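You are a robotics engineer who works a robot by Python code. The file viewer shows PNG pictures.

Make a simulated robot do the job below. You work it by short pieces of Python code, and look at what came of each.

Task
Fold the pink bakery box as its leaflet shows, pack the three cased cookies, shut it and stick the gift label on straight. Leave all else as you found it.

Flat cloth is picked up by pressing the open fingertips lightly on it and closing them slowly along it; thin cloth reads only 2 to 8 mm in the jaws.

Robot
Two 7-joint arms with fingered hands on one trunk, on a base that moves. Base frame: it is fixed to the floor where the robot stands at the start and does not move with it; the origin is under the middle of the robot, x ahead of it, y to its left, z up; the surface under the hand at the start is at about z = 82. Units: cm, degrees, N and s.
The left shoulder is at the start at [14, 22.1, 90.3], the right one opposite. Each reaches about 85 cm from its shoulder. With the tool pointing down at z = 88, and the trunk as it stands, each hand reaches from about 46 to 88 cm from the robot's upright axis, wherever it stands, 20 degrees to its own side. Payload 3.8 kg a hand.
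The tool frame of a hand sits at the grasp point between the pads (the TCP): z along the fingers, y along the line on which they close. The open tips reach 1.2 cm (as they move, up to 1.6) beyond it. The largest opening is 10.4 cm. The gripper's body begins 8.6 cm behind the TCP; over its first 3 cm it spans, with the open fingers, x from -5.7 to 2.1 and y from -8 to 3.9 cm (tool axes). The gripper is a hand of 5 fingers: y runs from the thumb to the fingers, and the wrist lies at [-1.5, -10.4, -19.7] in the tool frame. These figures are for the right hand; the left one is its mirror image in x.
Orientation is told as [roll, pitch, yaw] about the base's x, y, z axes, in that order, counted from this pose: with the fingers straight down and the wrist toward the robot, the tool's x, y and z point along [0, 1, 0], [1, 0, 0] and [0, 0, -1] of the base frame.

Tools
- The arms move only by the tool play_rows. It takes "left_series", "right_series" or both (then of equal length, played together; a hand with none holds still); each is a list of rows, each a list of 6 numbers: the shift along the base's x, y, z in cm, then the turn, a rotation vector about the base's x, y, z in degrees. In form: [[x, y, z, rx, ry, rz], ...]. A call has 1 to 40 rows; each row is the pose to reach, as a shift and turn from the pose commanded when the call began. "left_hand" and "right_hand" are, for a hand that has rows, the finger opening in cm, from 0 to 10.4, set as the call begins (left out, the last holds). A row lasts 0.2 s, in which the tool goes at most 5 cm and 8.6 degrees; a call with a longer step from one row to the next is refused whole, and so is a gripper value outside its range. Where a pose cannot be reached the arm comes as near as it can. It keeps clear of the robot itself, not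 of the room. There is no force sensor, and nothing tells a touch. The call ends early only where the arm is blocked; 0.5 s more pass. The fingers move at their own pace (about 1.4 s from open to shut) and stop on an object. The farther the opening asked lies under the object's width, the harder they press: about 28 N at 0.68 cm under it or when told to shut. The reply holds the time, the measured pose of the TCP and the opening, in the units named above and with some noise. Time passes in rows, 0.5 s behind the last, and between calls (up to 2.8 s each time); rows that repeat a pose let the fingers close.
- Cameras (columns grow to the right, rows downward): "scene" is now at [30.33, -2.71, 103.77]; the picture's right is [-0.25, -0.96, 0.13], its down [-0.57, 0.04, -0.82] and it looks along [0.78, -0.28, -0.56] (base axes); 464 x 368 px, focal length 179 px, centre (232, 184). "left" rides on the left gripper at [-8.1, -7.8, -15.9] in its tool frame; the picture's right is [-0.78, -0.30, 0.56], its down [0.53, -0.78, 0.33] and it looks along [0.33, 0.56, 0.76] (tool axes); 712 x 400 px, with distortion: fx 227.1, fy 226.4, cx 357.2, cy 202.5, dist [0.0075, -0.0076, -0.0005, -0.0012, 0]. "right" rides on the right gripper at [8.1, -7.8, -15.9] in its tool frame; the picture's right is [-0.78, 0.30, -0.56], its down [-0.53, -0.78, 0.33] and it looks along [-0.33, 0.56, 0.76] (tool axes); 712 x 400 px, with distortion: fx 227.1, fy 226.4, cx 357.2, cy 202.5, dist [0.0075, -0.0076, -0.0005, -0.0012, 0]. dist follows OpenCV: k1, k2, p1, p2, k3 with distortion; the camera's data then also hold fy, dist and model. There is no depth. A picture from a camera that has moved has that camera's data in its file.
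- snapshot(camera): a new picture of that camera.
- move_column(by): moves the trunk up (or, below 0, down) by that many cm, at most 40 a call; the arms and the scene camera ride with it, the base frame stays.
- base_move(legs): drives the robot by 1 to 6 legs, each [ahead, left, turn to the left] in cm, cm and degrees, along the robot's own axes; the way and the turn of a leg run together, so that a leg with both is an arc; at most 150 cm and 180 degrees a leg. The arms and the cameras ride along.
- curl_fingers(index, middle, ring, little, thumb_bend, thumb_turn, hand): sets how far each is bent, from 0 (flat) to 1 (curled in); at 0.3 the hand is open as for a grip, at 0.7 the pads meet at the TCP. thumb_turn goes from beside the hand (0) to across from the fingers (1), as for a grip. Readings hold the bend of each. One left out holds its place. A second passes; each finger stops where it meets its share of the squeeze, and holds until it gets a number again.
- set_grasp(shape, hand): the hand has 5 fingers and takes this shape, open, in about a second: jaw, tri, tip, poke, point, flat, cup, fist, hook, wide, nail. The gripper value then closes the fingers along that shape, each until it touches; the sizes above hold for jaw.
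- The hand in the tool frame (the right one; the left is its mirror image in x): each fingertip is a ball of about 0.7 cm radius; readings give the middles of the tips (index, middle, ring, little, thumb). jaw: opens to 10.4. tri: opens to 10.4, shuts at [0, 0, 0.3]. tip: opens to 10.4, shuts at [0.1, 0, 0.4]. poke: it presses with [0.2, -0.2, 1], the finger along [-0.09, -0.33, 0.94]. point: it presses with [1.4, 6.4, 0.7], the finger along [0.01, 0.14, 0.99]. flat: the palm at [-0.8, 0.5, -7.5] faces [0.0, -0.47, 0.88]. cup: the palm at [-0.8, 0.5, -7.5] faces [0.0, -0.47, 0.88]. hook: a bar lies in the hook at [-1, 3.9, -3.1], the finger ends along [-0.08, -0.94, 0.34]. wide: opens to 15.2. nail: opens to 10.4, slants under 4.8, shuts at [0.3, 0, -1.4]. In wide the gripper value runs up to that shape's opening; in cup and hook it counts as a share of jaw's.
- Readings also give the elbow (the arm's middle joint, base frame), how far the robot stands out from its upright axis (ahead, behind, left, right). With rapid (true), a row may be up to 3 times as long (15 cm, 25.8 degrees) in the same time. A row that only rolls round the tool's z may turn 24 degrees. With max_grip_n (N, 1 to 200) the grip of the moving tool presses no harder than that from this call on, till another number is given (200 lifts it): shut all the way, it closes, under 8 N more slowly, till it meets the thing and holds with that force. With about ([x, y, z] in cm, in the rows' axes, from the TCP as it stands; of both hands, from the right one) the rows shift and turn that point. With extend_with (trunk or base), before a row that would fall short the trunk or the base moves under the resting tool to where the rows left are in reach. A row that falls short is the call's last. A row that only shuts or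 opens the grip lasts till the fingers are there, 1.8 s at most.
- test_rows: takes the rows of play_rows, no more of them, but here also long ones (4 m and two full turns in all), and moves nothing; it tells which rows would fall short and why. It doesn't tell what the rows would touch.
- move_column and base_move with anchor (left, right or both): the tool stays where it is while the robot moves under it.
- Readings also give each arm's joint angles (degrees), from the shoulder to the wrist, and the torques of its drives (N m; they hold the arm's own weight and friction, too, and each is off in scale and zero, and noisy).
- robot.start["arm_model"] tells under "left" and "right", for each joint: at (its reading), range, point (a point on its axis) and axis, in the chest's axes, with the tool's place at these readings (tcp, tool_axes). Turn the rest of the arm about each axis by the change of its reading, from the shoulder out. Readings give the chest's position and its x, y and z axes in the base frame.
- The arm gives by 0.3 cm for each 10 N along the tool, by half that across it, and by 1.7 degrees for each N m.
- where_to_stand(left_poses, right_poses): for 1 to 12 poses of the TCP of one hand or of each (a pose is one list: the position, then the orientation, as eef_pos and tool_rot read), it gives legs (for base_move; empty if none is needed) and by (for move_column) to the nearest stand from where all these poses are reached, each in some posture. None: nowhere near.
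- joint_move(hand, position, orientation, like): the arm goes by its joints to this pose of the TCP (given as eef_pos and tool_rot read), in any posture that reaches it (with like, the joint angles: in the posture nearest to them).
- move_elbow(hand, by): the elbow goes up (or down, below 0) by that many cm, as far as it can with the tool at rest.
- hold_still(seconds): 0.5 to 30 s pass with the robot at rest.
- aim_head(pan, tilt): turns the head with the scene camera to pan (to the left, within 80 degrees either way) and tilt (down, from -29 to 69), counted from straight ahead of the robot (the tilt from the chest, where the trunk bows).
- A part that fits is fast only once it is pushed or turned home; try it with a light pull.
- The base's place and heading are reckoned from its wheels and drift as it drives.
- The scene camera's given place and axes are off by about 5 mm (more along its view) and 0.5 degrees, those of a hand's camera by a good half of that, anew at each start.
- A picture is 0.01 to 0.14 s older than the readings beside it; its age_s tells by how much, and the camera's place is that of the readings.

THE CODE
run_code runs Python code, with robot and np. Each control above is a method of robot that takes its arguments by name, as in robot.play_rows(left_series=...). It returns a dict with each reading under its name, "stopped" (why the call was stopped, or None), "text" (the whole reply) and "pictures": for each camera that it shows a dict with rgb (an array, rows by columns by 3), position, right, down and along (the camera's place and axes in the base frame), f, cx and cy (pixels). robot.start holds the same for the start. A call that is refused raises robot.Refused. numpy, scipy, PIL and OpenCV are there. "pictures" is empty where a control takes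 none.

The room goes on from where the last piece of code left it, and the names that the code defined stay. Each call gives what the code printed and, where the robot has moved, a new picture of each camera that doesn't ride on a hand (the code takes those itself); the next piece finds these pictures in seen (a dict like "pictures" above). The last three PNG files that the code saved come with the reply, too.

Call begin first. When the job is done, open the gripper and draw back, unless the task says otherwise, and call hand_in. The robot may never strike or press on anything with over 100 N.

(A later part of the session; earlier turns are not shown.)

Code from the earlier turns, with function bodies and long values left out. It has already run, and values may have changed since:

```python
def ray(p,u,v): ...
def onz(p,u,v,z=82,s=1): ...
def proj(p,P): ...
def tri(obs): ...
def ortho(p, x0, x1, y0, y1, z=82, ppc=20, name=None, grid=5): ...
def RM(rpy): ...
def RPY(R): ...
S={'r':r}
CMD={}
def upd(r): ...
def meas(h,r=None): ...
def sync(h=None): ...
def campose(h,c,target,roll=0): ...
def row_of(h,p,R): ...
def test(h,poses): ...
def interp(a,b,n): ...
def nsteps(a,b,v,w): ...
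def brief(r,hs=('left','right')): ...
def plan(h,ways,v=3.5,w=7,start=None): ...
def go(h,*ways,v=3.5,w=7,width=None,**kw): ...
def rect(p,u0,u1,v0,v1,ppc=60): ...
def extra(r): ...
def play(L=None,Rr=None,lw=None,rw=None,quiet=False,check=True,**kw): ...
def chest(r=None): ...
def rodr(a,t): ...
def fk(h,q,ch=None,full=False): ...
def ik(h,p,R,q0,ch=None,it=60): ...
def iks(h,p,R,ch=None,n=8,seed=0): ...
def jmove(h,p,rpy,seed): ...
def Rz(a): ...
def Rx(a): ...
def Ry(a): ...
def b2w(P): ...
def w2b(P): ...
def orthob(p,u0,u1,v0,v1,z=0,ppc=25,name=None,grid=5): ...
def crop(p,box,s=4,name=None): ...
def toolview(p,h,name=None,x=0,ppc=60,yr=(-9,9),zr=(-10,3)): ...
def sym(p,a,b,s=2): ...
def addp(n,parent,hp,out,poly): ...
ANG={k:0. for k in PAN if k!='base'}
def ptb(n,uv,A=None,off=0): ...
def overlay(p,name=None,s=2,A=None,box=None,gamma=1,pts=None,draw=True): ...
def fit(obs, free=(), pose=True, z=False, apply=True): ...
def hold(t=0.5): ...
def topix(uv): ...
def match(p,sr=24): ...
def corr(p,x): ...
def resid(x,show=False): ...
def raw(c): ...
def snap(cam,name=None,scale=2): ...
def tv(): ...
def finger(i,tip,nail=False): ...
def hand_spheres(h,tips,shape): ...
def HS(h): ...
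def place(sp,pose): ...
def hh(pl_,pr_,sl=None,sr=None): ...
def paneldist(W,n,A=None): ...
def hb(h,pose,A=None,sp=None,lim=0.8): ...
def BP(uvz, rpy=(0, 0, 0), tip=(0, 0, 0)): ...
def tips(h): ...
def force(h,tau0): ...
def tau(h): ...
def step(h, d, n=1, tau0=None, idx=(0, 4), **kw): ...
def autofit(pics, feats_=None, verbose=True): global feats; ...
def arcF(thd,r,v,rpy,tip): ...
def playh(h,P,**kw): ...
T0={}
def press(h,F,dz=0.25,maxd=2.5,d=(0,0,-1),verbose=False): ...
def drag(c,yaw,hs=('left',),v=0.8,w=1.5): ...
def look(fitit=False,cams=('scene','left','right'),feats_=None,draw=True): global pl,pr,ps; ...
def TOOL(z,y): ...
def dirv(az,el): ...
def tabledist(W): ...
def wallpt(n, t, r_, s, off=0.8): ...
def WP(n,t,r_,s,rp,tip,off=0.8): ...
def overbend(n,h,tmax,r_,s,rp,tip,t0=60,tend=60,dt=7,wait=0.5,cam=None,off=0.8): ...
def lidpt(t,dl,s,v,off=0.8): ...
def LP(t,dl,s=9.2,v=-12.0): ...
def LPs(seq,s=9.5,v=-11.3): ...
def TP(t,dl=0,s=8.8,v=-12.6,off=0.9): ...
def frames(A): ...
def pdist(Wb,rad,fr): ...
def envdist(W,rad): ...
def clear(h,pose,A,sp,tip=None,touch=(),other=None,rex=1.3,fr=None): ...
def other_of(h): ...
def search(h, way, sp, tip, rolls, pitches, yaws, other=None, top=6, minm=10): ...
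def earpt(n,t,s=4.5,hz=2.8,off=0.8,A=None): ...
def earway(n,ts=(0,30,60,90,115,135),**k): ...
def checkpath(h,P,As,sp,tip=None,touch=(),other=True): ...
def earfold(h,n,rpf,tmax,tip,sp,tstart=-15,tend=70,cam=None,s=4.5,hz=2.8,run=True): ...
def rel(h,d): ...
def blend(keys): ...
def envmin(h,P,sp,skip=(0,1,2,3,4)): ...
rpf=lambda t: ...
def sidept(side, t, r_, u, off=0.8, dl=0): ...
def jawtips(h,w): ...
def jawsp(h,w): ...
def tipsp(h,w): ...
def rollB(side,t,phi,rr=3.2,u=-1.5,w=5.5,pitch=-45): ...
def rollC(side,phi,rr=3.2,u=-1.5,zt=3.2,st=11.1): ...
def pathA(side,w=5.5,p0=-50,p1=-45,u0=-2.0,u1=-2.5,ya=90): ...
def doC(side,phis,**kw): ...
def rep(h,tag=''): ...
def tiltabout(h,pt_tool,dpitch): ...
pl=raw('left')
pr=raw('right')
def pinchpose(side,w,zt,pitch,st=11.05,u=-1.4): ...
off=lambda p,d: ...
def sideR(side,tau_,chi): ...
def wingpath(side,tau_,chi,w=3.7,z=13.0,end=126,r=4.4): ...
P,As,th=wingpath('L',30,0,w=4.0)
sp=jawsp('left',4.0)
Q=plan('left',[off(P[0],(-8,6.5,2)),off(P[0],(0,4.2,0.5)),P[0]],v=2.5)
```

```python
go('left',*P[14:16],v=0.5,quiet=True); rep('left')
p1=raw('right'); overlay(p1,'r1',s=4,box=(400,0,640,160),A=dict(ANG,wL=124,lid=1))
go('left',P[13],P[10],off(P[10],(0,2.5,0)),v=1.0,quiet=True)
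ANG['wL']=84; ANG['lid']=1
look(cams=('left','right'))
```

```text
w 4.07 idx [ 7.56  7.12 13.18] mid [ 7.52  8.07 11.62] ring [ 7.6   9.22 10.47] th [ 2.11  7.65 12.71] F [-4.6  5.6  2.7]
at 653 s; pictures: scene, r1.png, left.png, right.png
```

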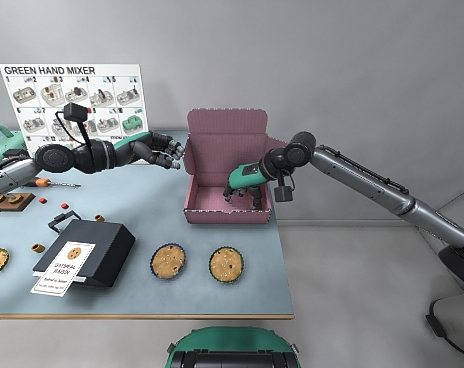

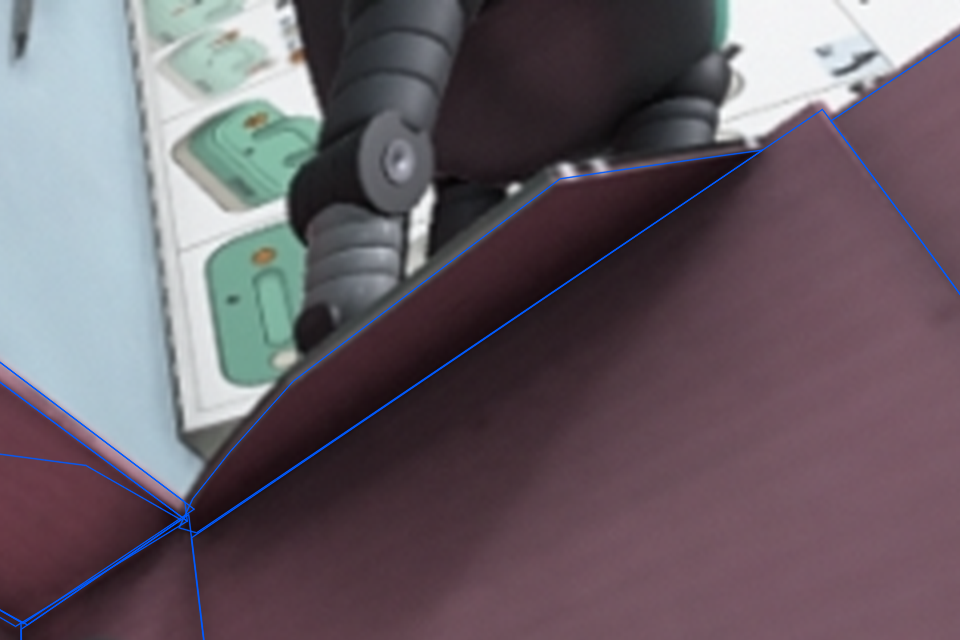

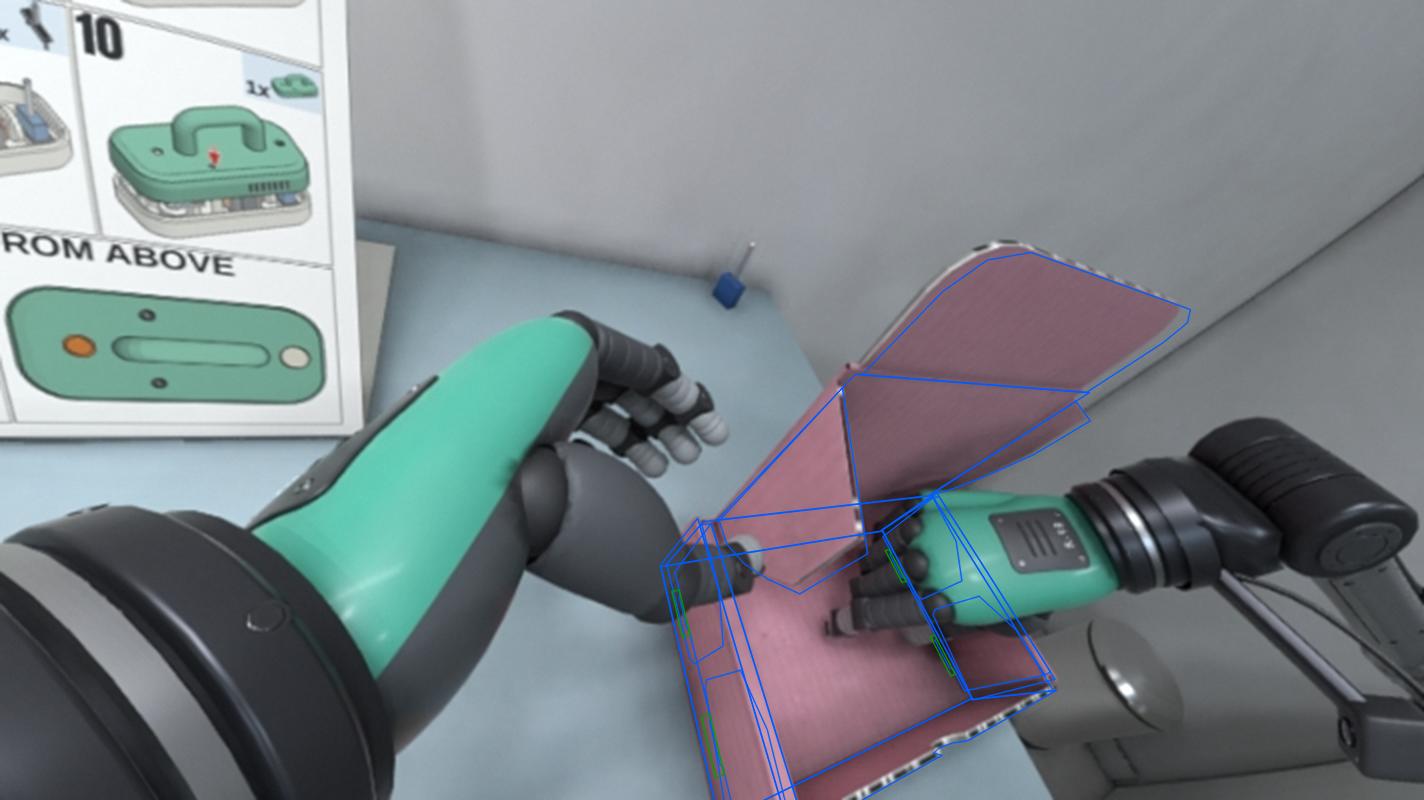

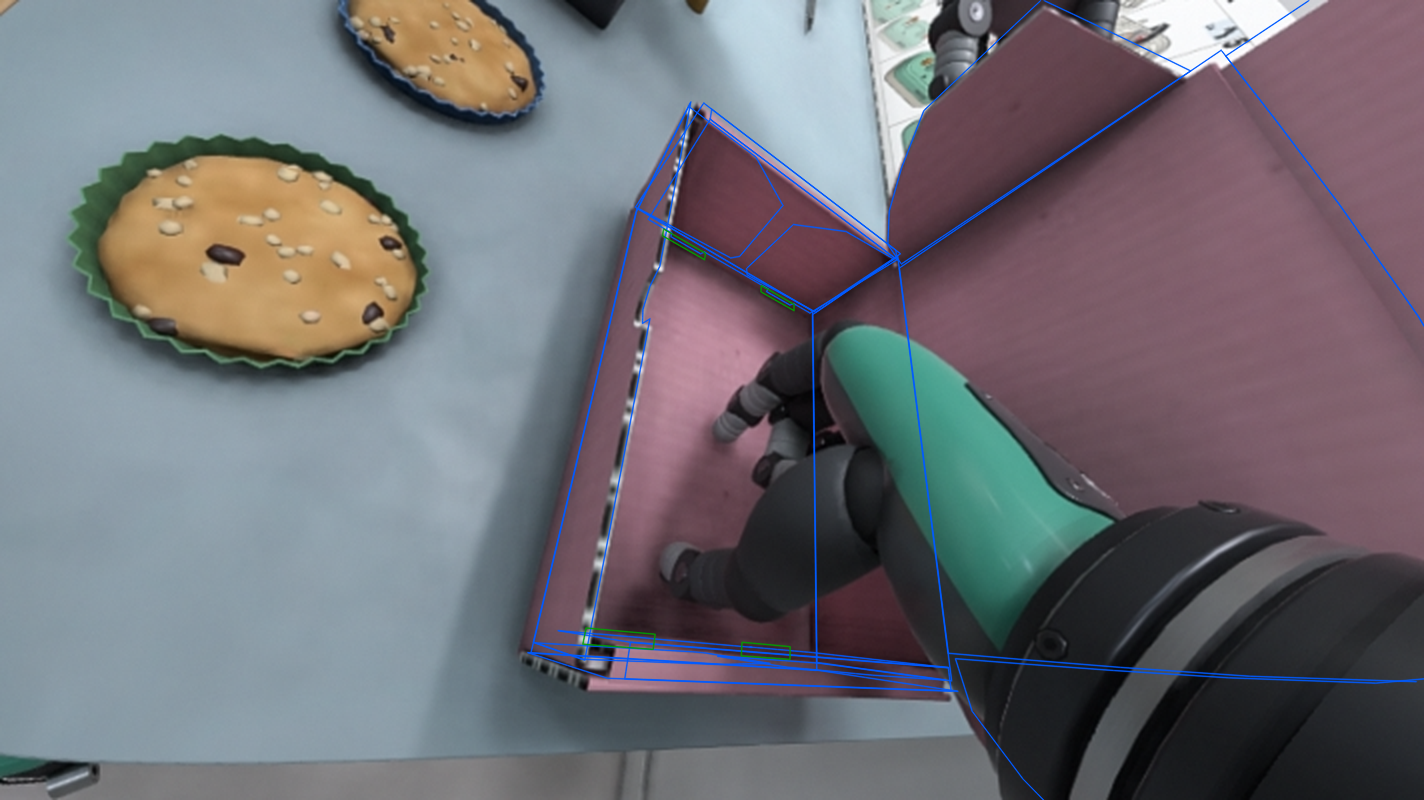

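```python
fit([(pl,2,'wL',(22.8,14.85),(861,535)),(pl,2,'lid',(25.5,9.15),(850,366)),(pr,2,'lid',(25.5,9.15),(1215,63)),(pr,2,'wL',(22.8,14.85),(1046,7))],free=('lid','wL'),pose=False)
def tuckpath(v0=-4.7,w=3.6,r=4.6,end=122,ya=-90):
    P=[];As=[]
    for psi in np.r_[np.arange(-10,90,10),np.linspace(90,end,9)]:
        A=dict(ANG,tuck=psi); pt=ptb('tuck',(25.5+r,v0),A,off=-0.8)[0]
        P.append(BP(pt,(0,0,ya),(0,0,0.4))); As.append(dict(ANG,tuck=max(psi,0)))
    return P,As
PT,AT=tuckpath(); spB=tipsp('left',3.6)
for tau_,chi in [(15,0),(25,0),(15,8),(5,0)]:
    RA=BP((ptb('lid',(22.4,0))[0][0],-7.3,16.0),sideR('R',tau_,chi),(0,0,0.35)); spA=jawsp('right',0.15)
    print(tau_,chi,hb('right',RA,AT[-1],spA,0.5),min(hh(p,RA,spB,spA) for p in PT),w2b(RA[0]+jawtips('right',0.15)@RA[1].T)[:,1:].round(1).tolist())
    Q=plan('right',[rel('right',(0,0,10)),BP((-1,-15,16),(0,-30,70)),off(RA,(0,-10,2.5)),RA]); q=S['r']['right_joint angles']; qs=[]
    for p in Q: q,e,m=ik('right',*p,q,it=30); qs.append(np.r_[q,e,m])
    qs=np.array(qs); print('   ',qs.min(0).round(),qs.max(0).round(),q.round())
checkpath('left',PT[1:],AT[1:],spB,None,(),other=False)
print([hb('left',p,A,spB,0.5) for p,A in zip(PT[1::4],AT[1::4])])
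q=S['r']['left_joint angles']; qs=[]
for p in plan('left',[rel('left',(0,3,12)),off(PT[0],(2,8,5)),PT[0],PT[10],PT[-1]]): q,e,m=ik('left',*p,q,it=30); qs.append(np.r_[q,e,m])
qs=np.array(qs); print('   ',qs.min(0).round(),qs.max(0).round(),q.round())
```

```text
shift [0. 0. 0. 0.] {'lid': np.float64(-1.1), 'wL': np.float64(82.4)} res [0.18 0.06 0.24 0.23]
{'c': array([ 79. , -32. ,  82.2]), 'yaw': np.float64(6.0)}
15 0 {'lid': (0.1, 'index', 'out'), 'tuck': (0.4, 'thumb', 'in'), 'wR': (0.4, 'little', 'out')} (np.float64(1.8), 'index', 'thumb') [[-7.1, 16.6], [-7.5, 14.9], [-8.3, 13.5], [-9.9, 12.3], [-7.3, 16.0]]
    [ 24.  37. -61. 110.  77. -71. -37.   0.  25.] [ 76.  58.   2. 119. 105. -43.  52.   0.  34.] [ 28.  37. -16. 115.  77. -43.  52.]
25 0 {'lid': (0.1, 'index', 'out'), 'tuck': (0.0, 'thumb', 'in'), 'wR': (0.3, 'ring', 'out')} (np.float64(1.6), 'index', 'thumb') [[-7.0, 16.5], [-7.7, 15.0], [-8.8, 13.7], [-10.5, 12.9], [-7.3, 16.0]]
    [ 28.  40. -61. 110.  71. -71. -37.   0.  25.] [ 76.  58.  -3. 119. 105. -47.  60.   0.  34.] [ 36.  44. -23. 117.  71. -47.  60.]
15 8 {'lid': (0.0, 'ring', 'out'), 'tuck': (0.2, 'thumb', 'in'), 'wR': (-0.2, 'little', 'out')} (np.float64(1.5), 'index', 'thumb') [[-7.2, 16.6], [-7.6, 14.9], [-8.4, 13.5], [-10.0, 12.3], [-7.2, 16.0]]
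    [ 18.  38. -61. 110.  60. -71. -37.   0.  23.] [ 76.  58.   3. 121. 105. -40.  68.   0.  34.] [ 25.  38. -17. 121.  60. -40.  68.]
5 0 {'lid': (0.1, 'index', 'out'), 'wR': (0.4, 'little', 'out')} (np.float64(2.0), 'index', 'thumb') [[-7.2, 16.6], [-7.3, 14.9], [-7.9, 13.3], [-9.2, 12.0], [-7.4, 16.0]]
    [ 21.  30. -61. 108.  77. -71. -37.   0.  25.] [ 76.  58.   6. 119. 105. -41.  43.   0.  36.] [ 22.  30. -11. 112.  84. -41.  43.]
min clearance -0.25 ('tuck', 'thumb') at 0 of 18
[{'tuck': (-0.1, 'thumb', 'out')}, {'tuck': (0.1, 'thumb', 'out')}, {'tuck': (0.1, 'index', 'out')}, {'tuck': (0.1, 'index', 'out')}, {'tuck': (0.1, 'index', 'out')}]
    [ 36.  16. -62.  60.  94. -97. -44.   0.  18.] [103.  72.  -9. 117. 104. -33.  52.   0.  43.] [ 90.  26. -62.  90.  97. -80. -28.]
at 653 s; pictures: none, as the robot has not moved
```

```python
go('left',rel('left',(0,4,3)),rel('left',(-1,4,12)),quiet=True)
go('right',rel('right',(0,0,3)),rel('right',(-1,0,12)),BP((-2,-15,16),(0,-30,70)),v=2.5,quiet=True)
upd(robot.set_grasp(shape='jaw',hand='right')); upd(robot.set_grasp(shape='tip',hand='left'))
lu=ptb('lid',(21.7,0))[0][0]; print(lu)
RA=BP((lu,-7.3,15.3),sideR('R',12,0),(0,0,0.35))
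Q=plan('right',[off(RA,(-3,-13,3)),off(RA,(0,-10,2.1)),RA],v=2.5); checkpath('right',Q,ANG,jawsp('right',3.5))
play(Rr=Q[:-5],rw=3.5,quiet=True); hold(0.5)
play(Rr=Q[-5:],quiet=True); rep('right')
look()
```

```text
6.299932816917935
min clearance 0.62 ('wR', 'palm') at 19 of 20
 w 3.55 idx [ 8.75 -7.06 15.7 ] mid [ 8.77 -7.35 13.99] ring [ 8.84 -8.11 12.51] th [ 3.9 -7.2 15.1] F [ 7.6 10.5 -2.2]
at 665 s; pictures: scene, scene.png, left.png, right.png
```

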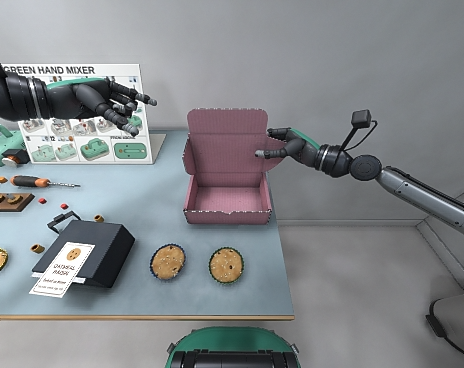

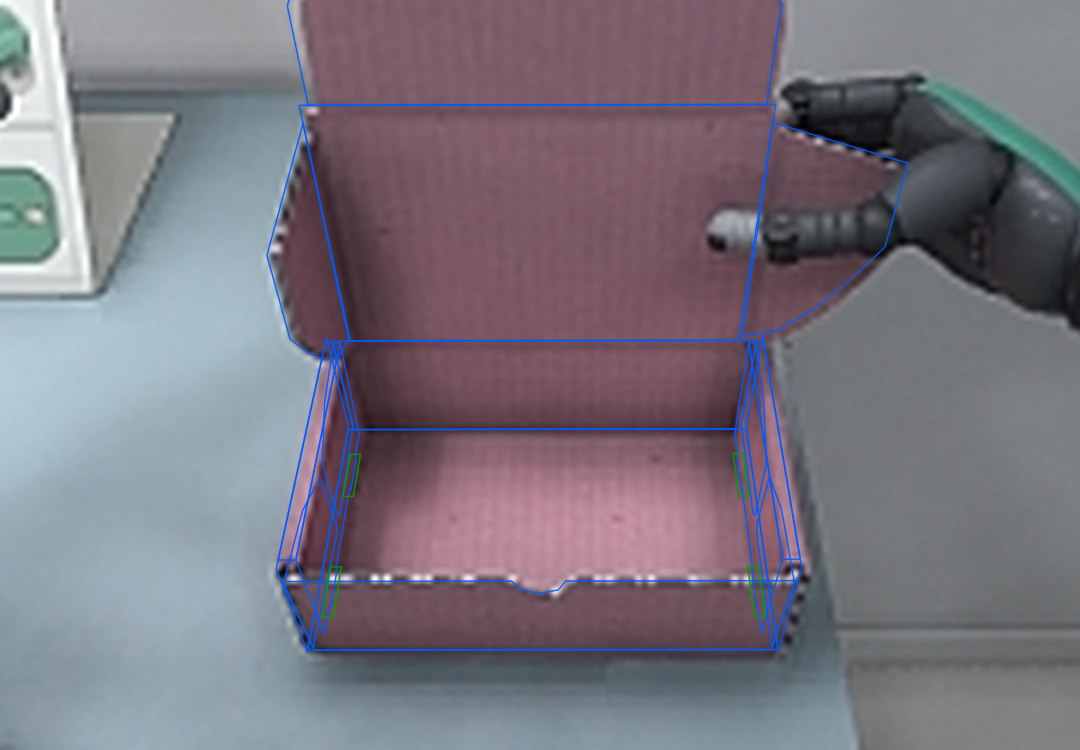

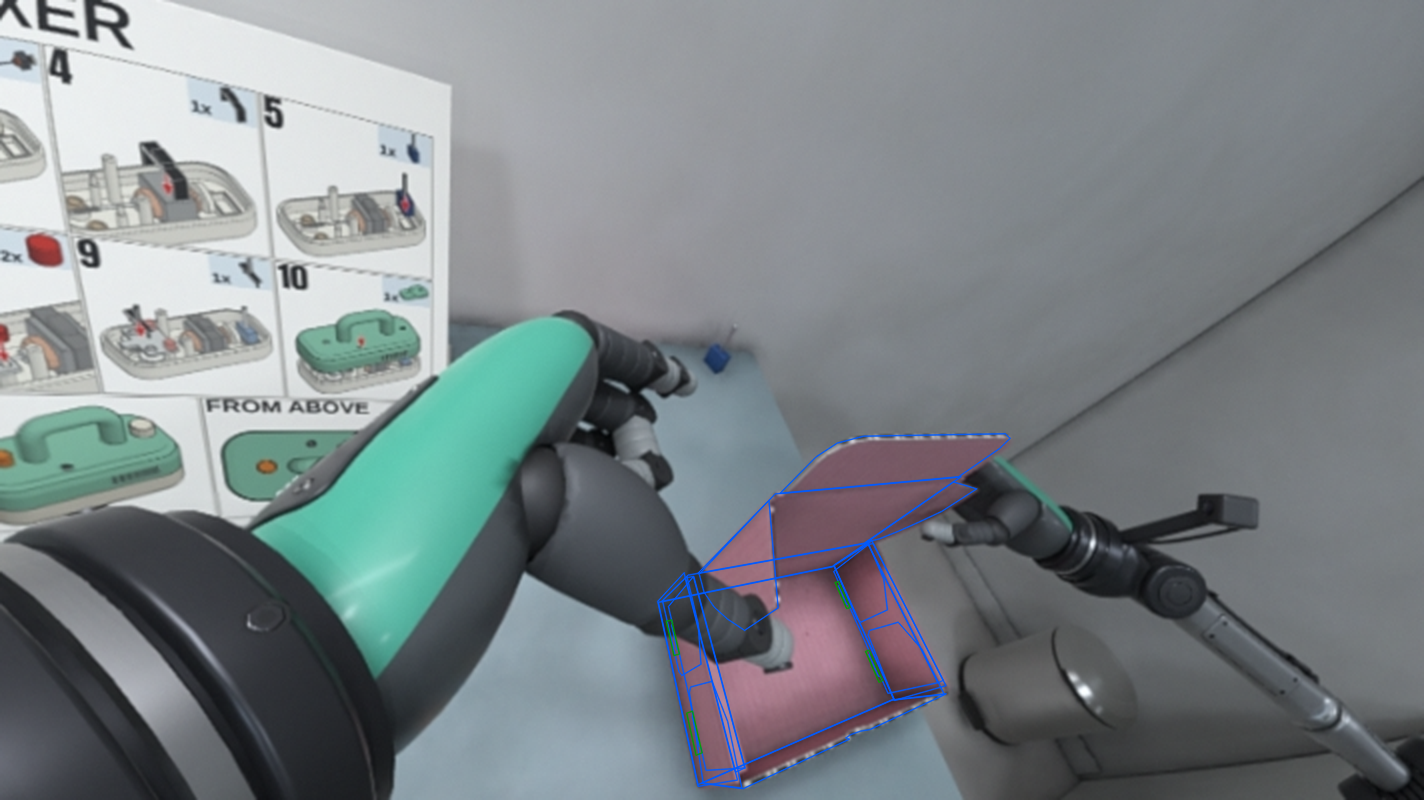

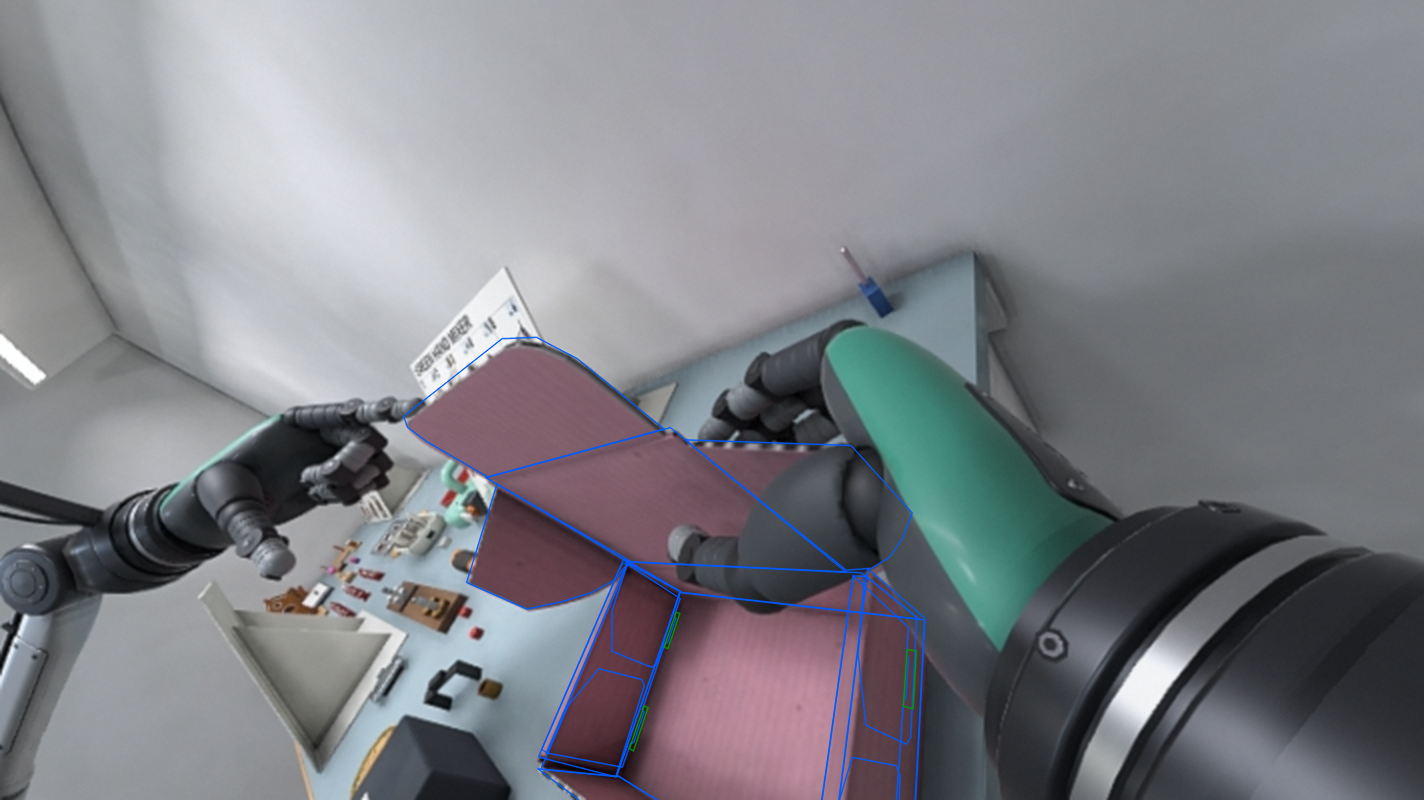

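```python
play(Rr=[CMD['right']]*4,rw=0,max_grip_n=200,quiet=True); hold(0.7); T0['right']=tau('right'); rep('right'); print(tips('right')[3])
PT,AT=tuckpath(v0=-4.2)
Q=plan('left',[BP((4,10,29),(0,-15,-90),(0,0,0.4)),off(PT[0],(1,2,5)),off(PT[0],(0.7,0,0))],v=3)
checkpath('left',Q,ANG,tipsp('left',8))
play(L=Q[:-2],lw=3.6,quiet=True); play(L=Q[-2:],quiet=True); rep('left')
look()
```

```text
w 0.0 idx [ 6.6  -6.98 15.76] mid [ 6.63 -7.46 14.05] ring [ 6.49 -8.16 12.66] th [ 5.5  -7.32 15.22] F [0. 0. 0.]
[ 6.59 -9.6  11.29]
min clearance 1.19 ('tuck', 'thumb') at 21 of 22
 w 3.29 idx [ 8.49 -6.91 23.35] mid [ 9.38 -4.   28.33] ring [10.95 -3.71 29.14] th [ 8.47 -1.82 23.42] F [ 1.3  0.5 -2.7]
at 674 s; pictures: scene, scene.png, left.png, right.png
```

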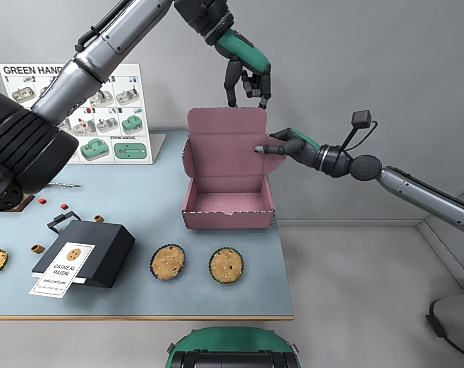

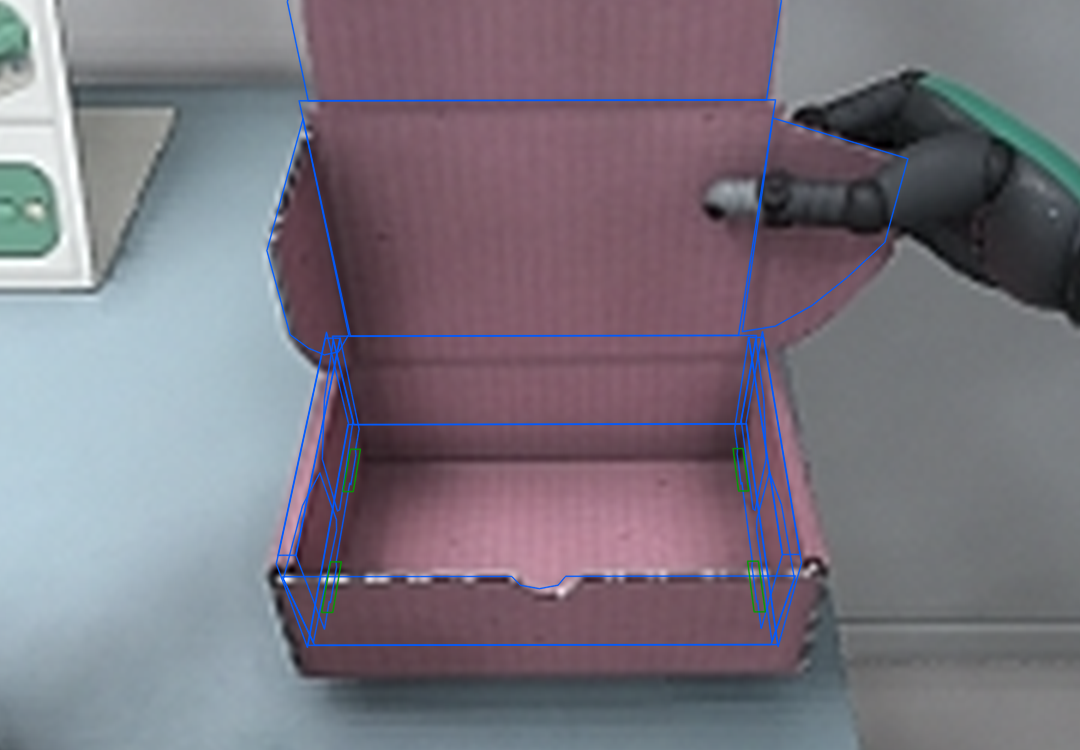

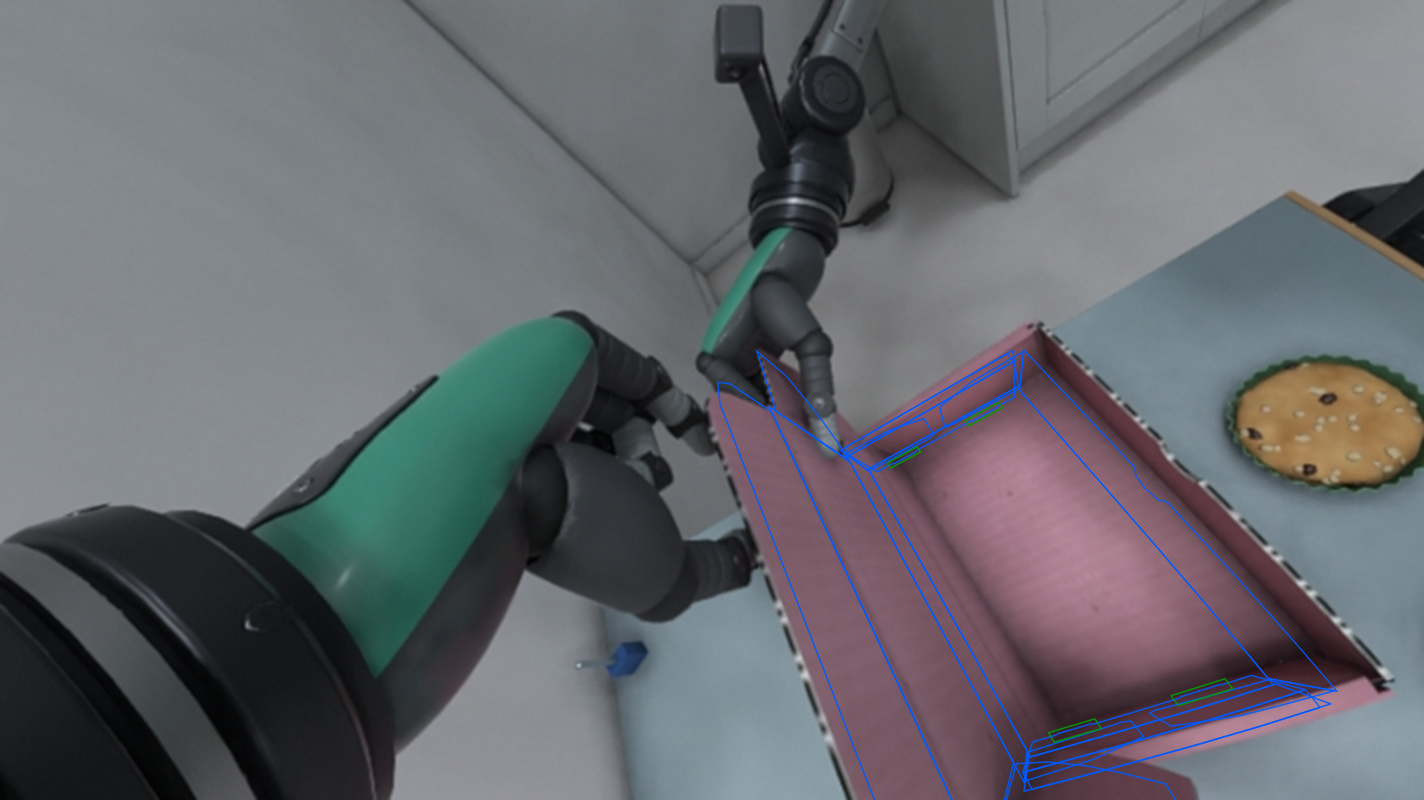

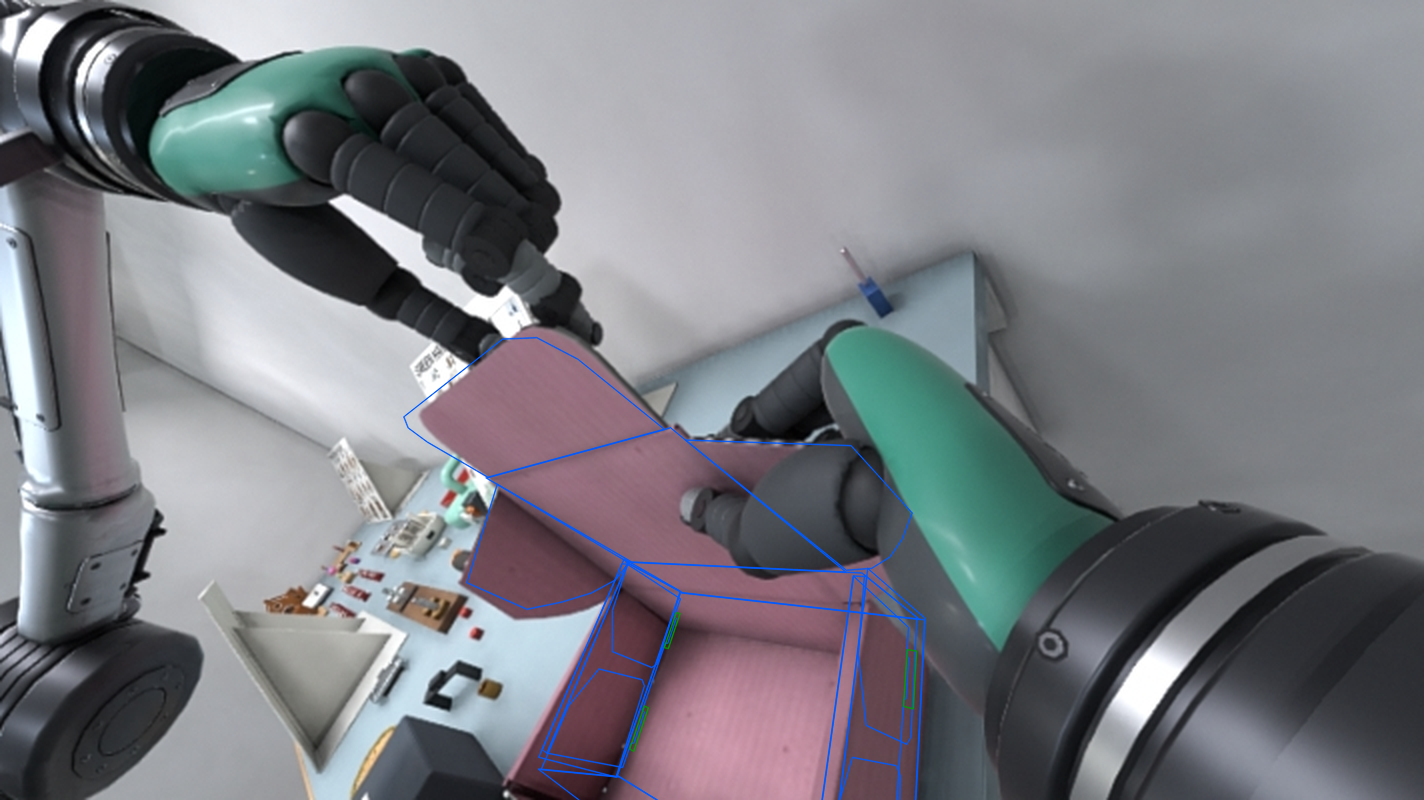

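```python
T0['left']=tau('left')
go('left',*PT[:8],v=0.9,quiet=True); rep('left'); rep('right')
ANG['tuck']=60
look()
```

```text
w 3.12 idx [ 2.55 -6.01 22.42] mid [ 3.49 -3.93 27.59] ring [ 4.98 -3.57 28.47] th [ 2.57 -3.   22.61] F [ 4.1 -0.9  5.7]
 w 0.0 idx [ 5.98 -7.   15.72] mid [ 6.36 -7.24 14.27] ring [ 6.35 -7.96 12.7 ] th [ 4.96 -7.13 15.12] F [-5.5  0.2 -0.5]
at 676 s; pictures: scene, scene.png, left.png, right.png
```

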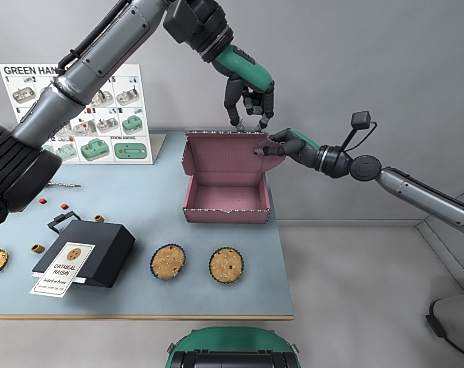

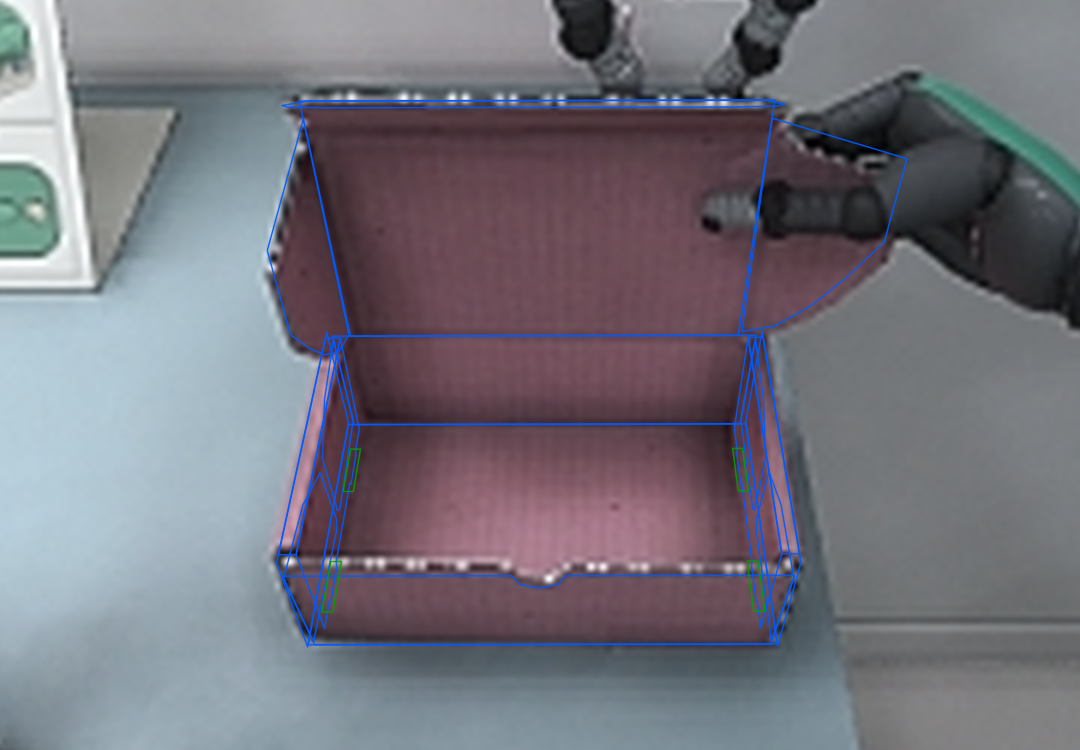

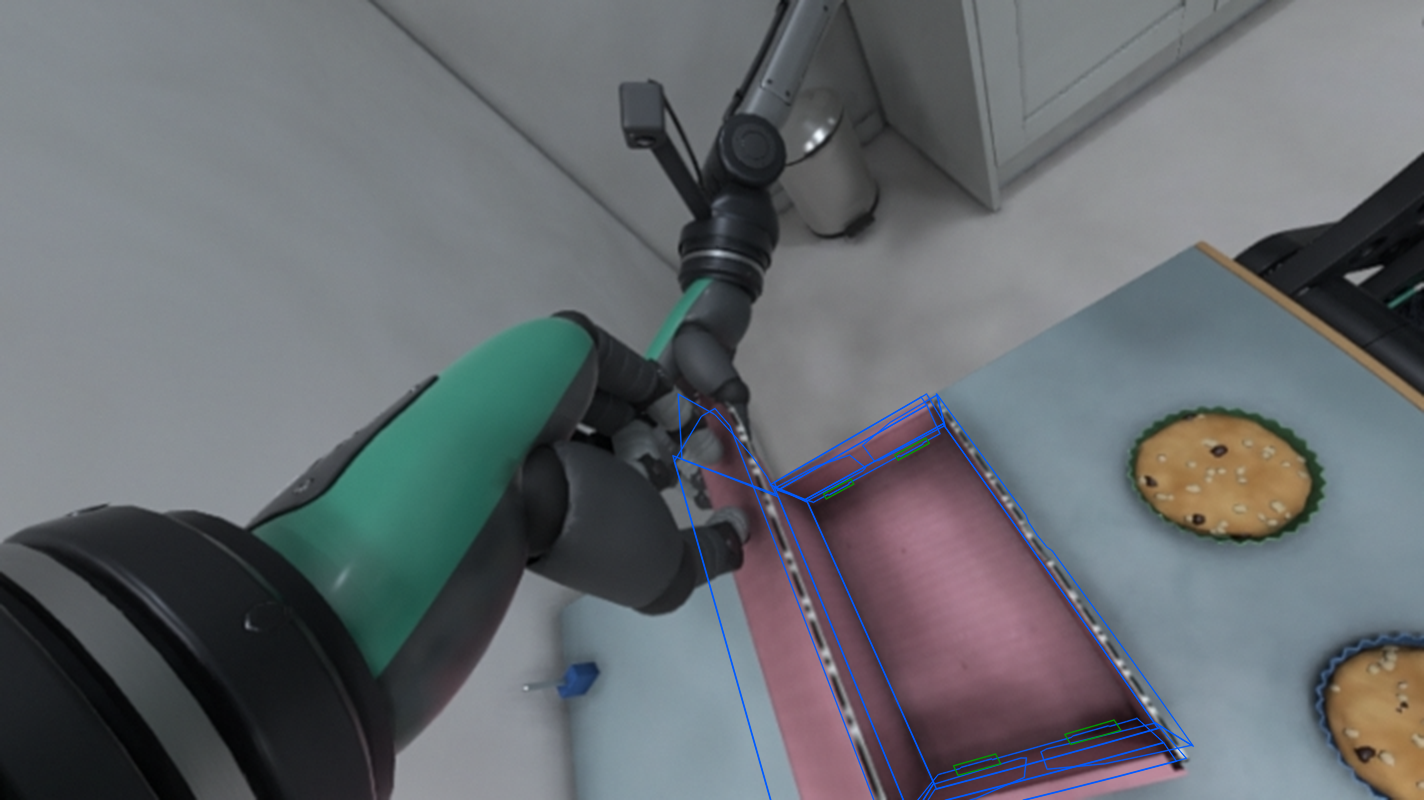

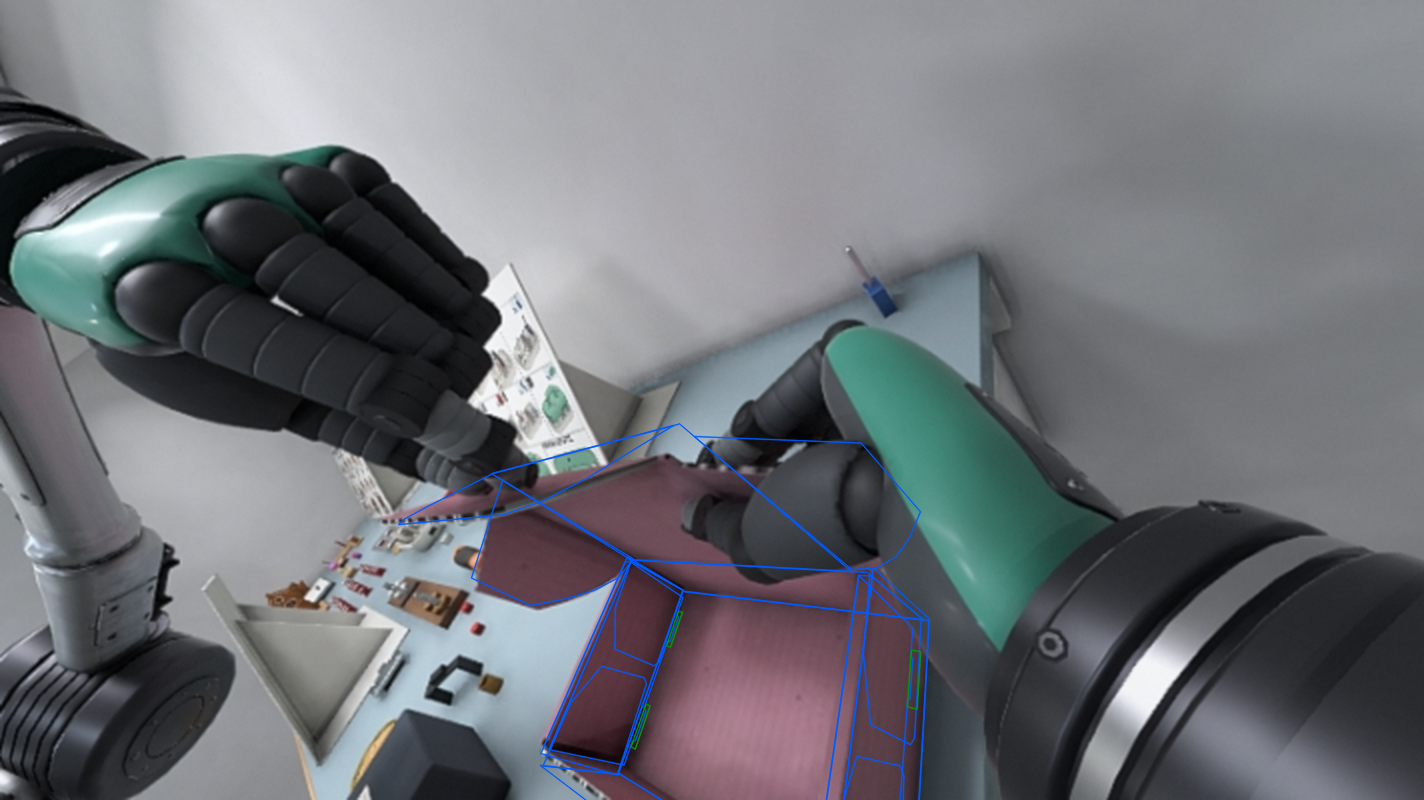

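```python
PT2=[off(p,(-0.4,0,0)) for p in PT]
go('left',*PT2[8:15],v=0.7,quiet=True); rep('left'); rep('right')
ANG['tuck']=106
look(cams=('scene','right'))
```

```text
w 3.91 idx [ 1.18 -6.72 18.79] mid [ 2.06 -3.84 23.89] ring [ 3.77 -3.65 24.73] th [ 1.11 -1.63 18.83] F [0.1 0.5 6.2]
 w 0.0 idx [ 6.36 -7.01 15.76] mid [ 6.44 -7.18 14.26] ring [ 6.52 -8.09 12.62] th [ 5.18 -7.23 15.22] F [ 1.4  2.5 -2.5]
at 679 s; pictures: scene, scene.png, right.png
```

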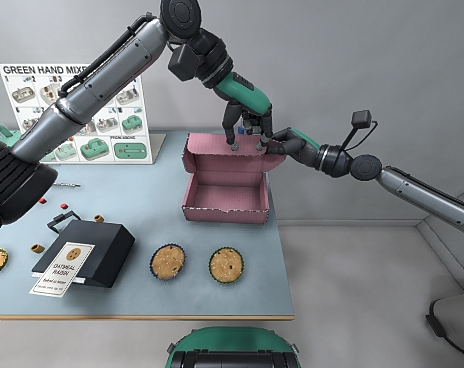

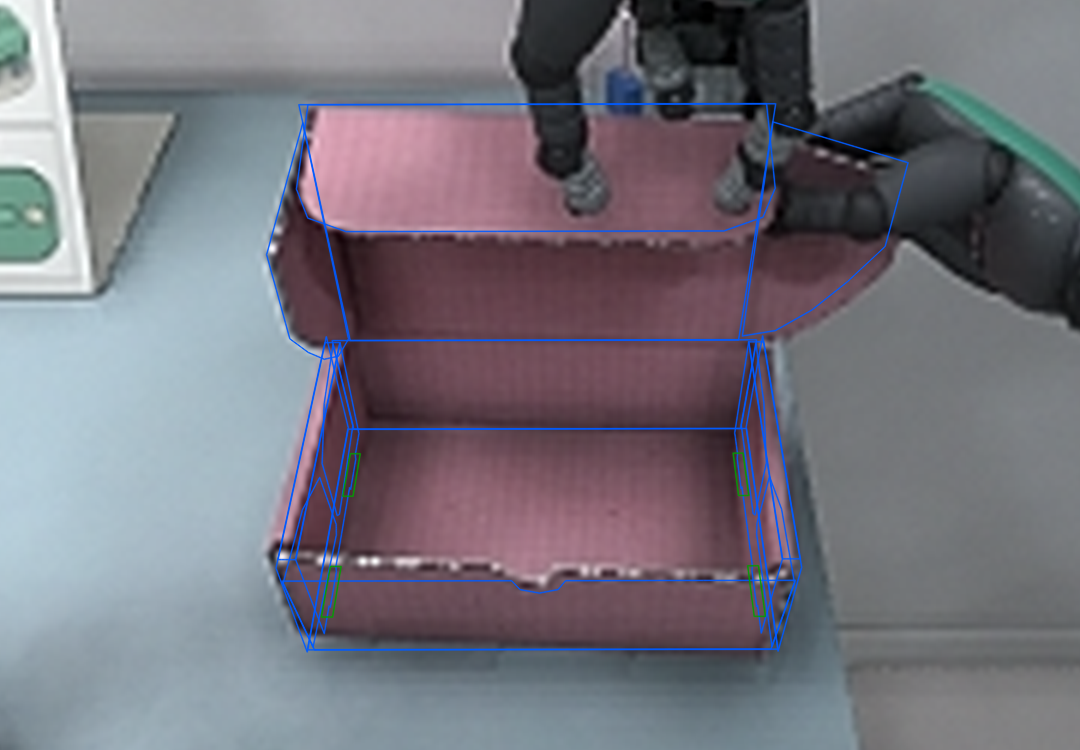

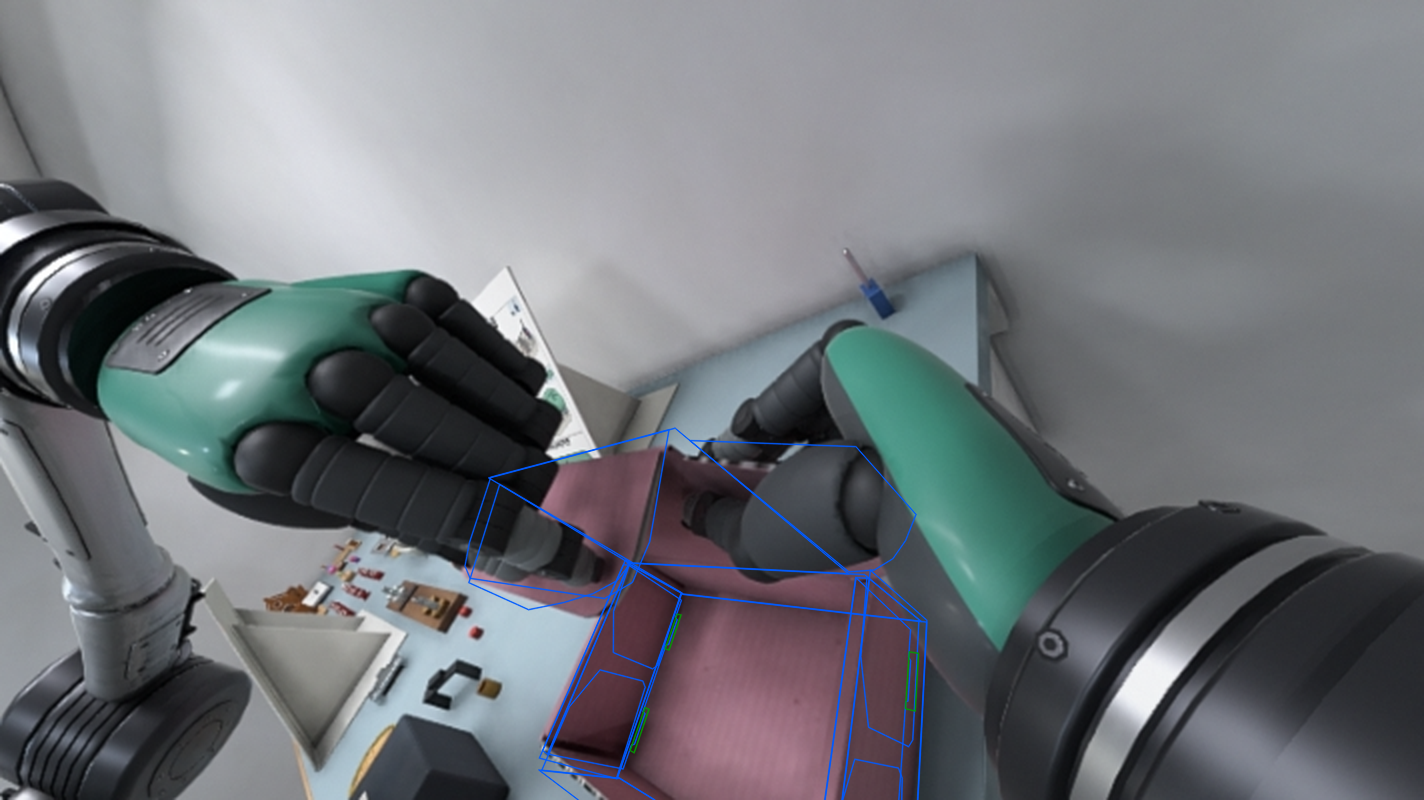

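```python
go('left',*PT2[15:18],off(PT2[18],(0,0,0.1)),v=0.5,quiet=True); rep('left')
overlay(raw('right'),'r1',s=3,box=(180,120,480,350),A=dict(ANG,tuck=120))
go('left',PT2[15],PT2[12],PT2[10],off(PT2[9],(0,0,3)),v=1.0,quiet=True)
go('left',BP((-1,12,25),(0,-10,-85)),quiet=True)
play(Rr=[CMD['right']]*4,rw=3.5,quiet=True)
ANG['tuck']=78
look(cams=('scene','left'))
```

```text
w 3.66 idx [ 1.59 -6.81 17.48] mid [ 2.33 -3.82 22.59] ring [ 4.04 -3.63 23.44] th [ 1.51 -1.65 17.71] F [-1.1  0.6  6.7]
at 685 s; pictures: scene, r1.png, scene.png, left.png
```

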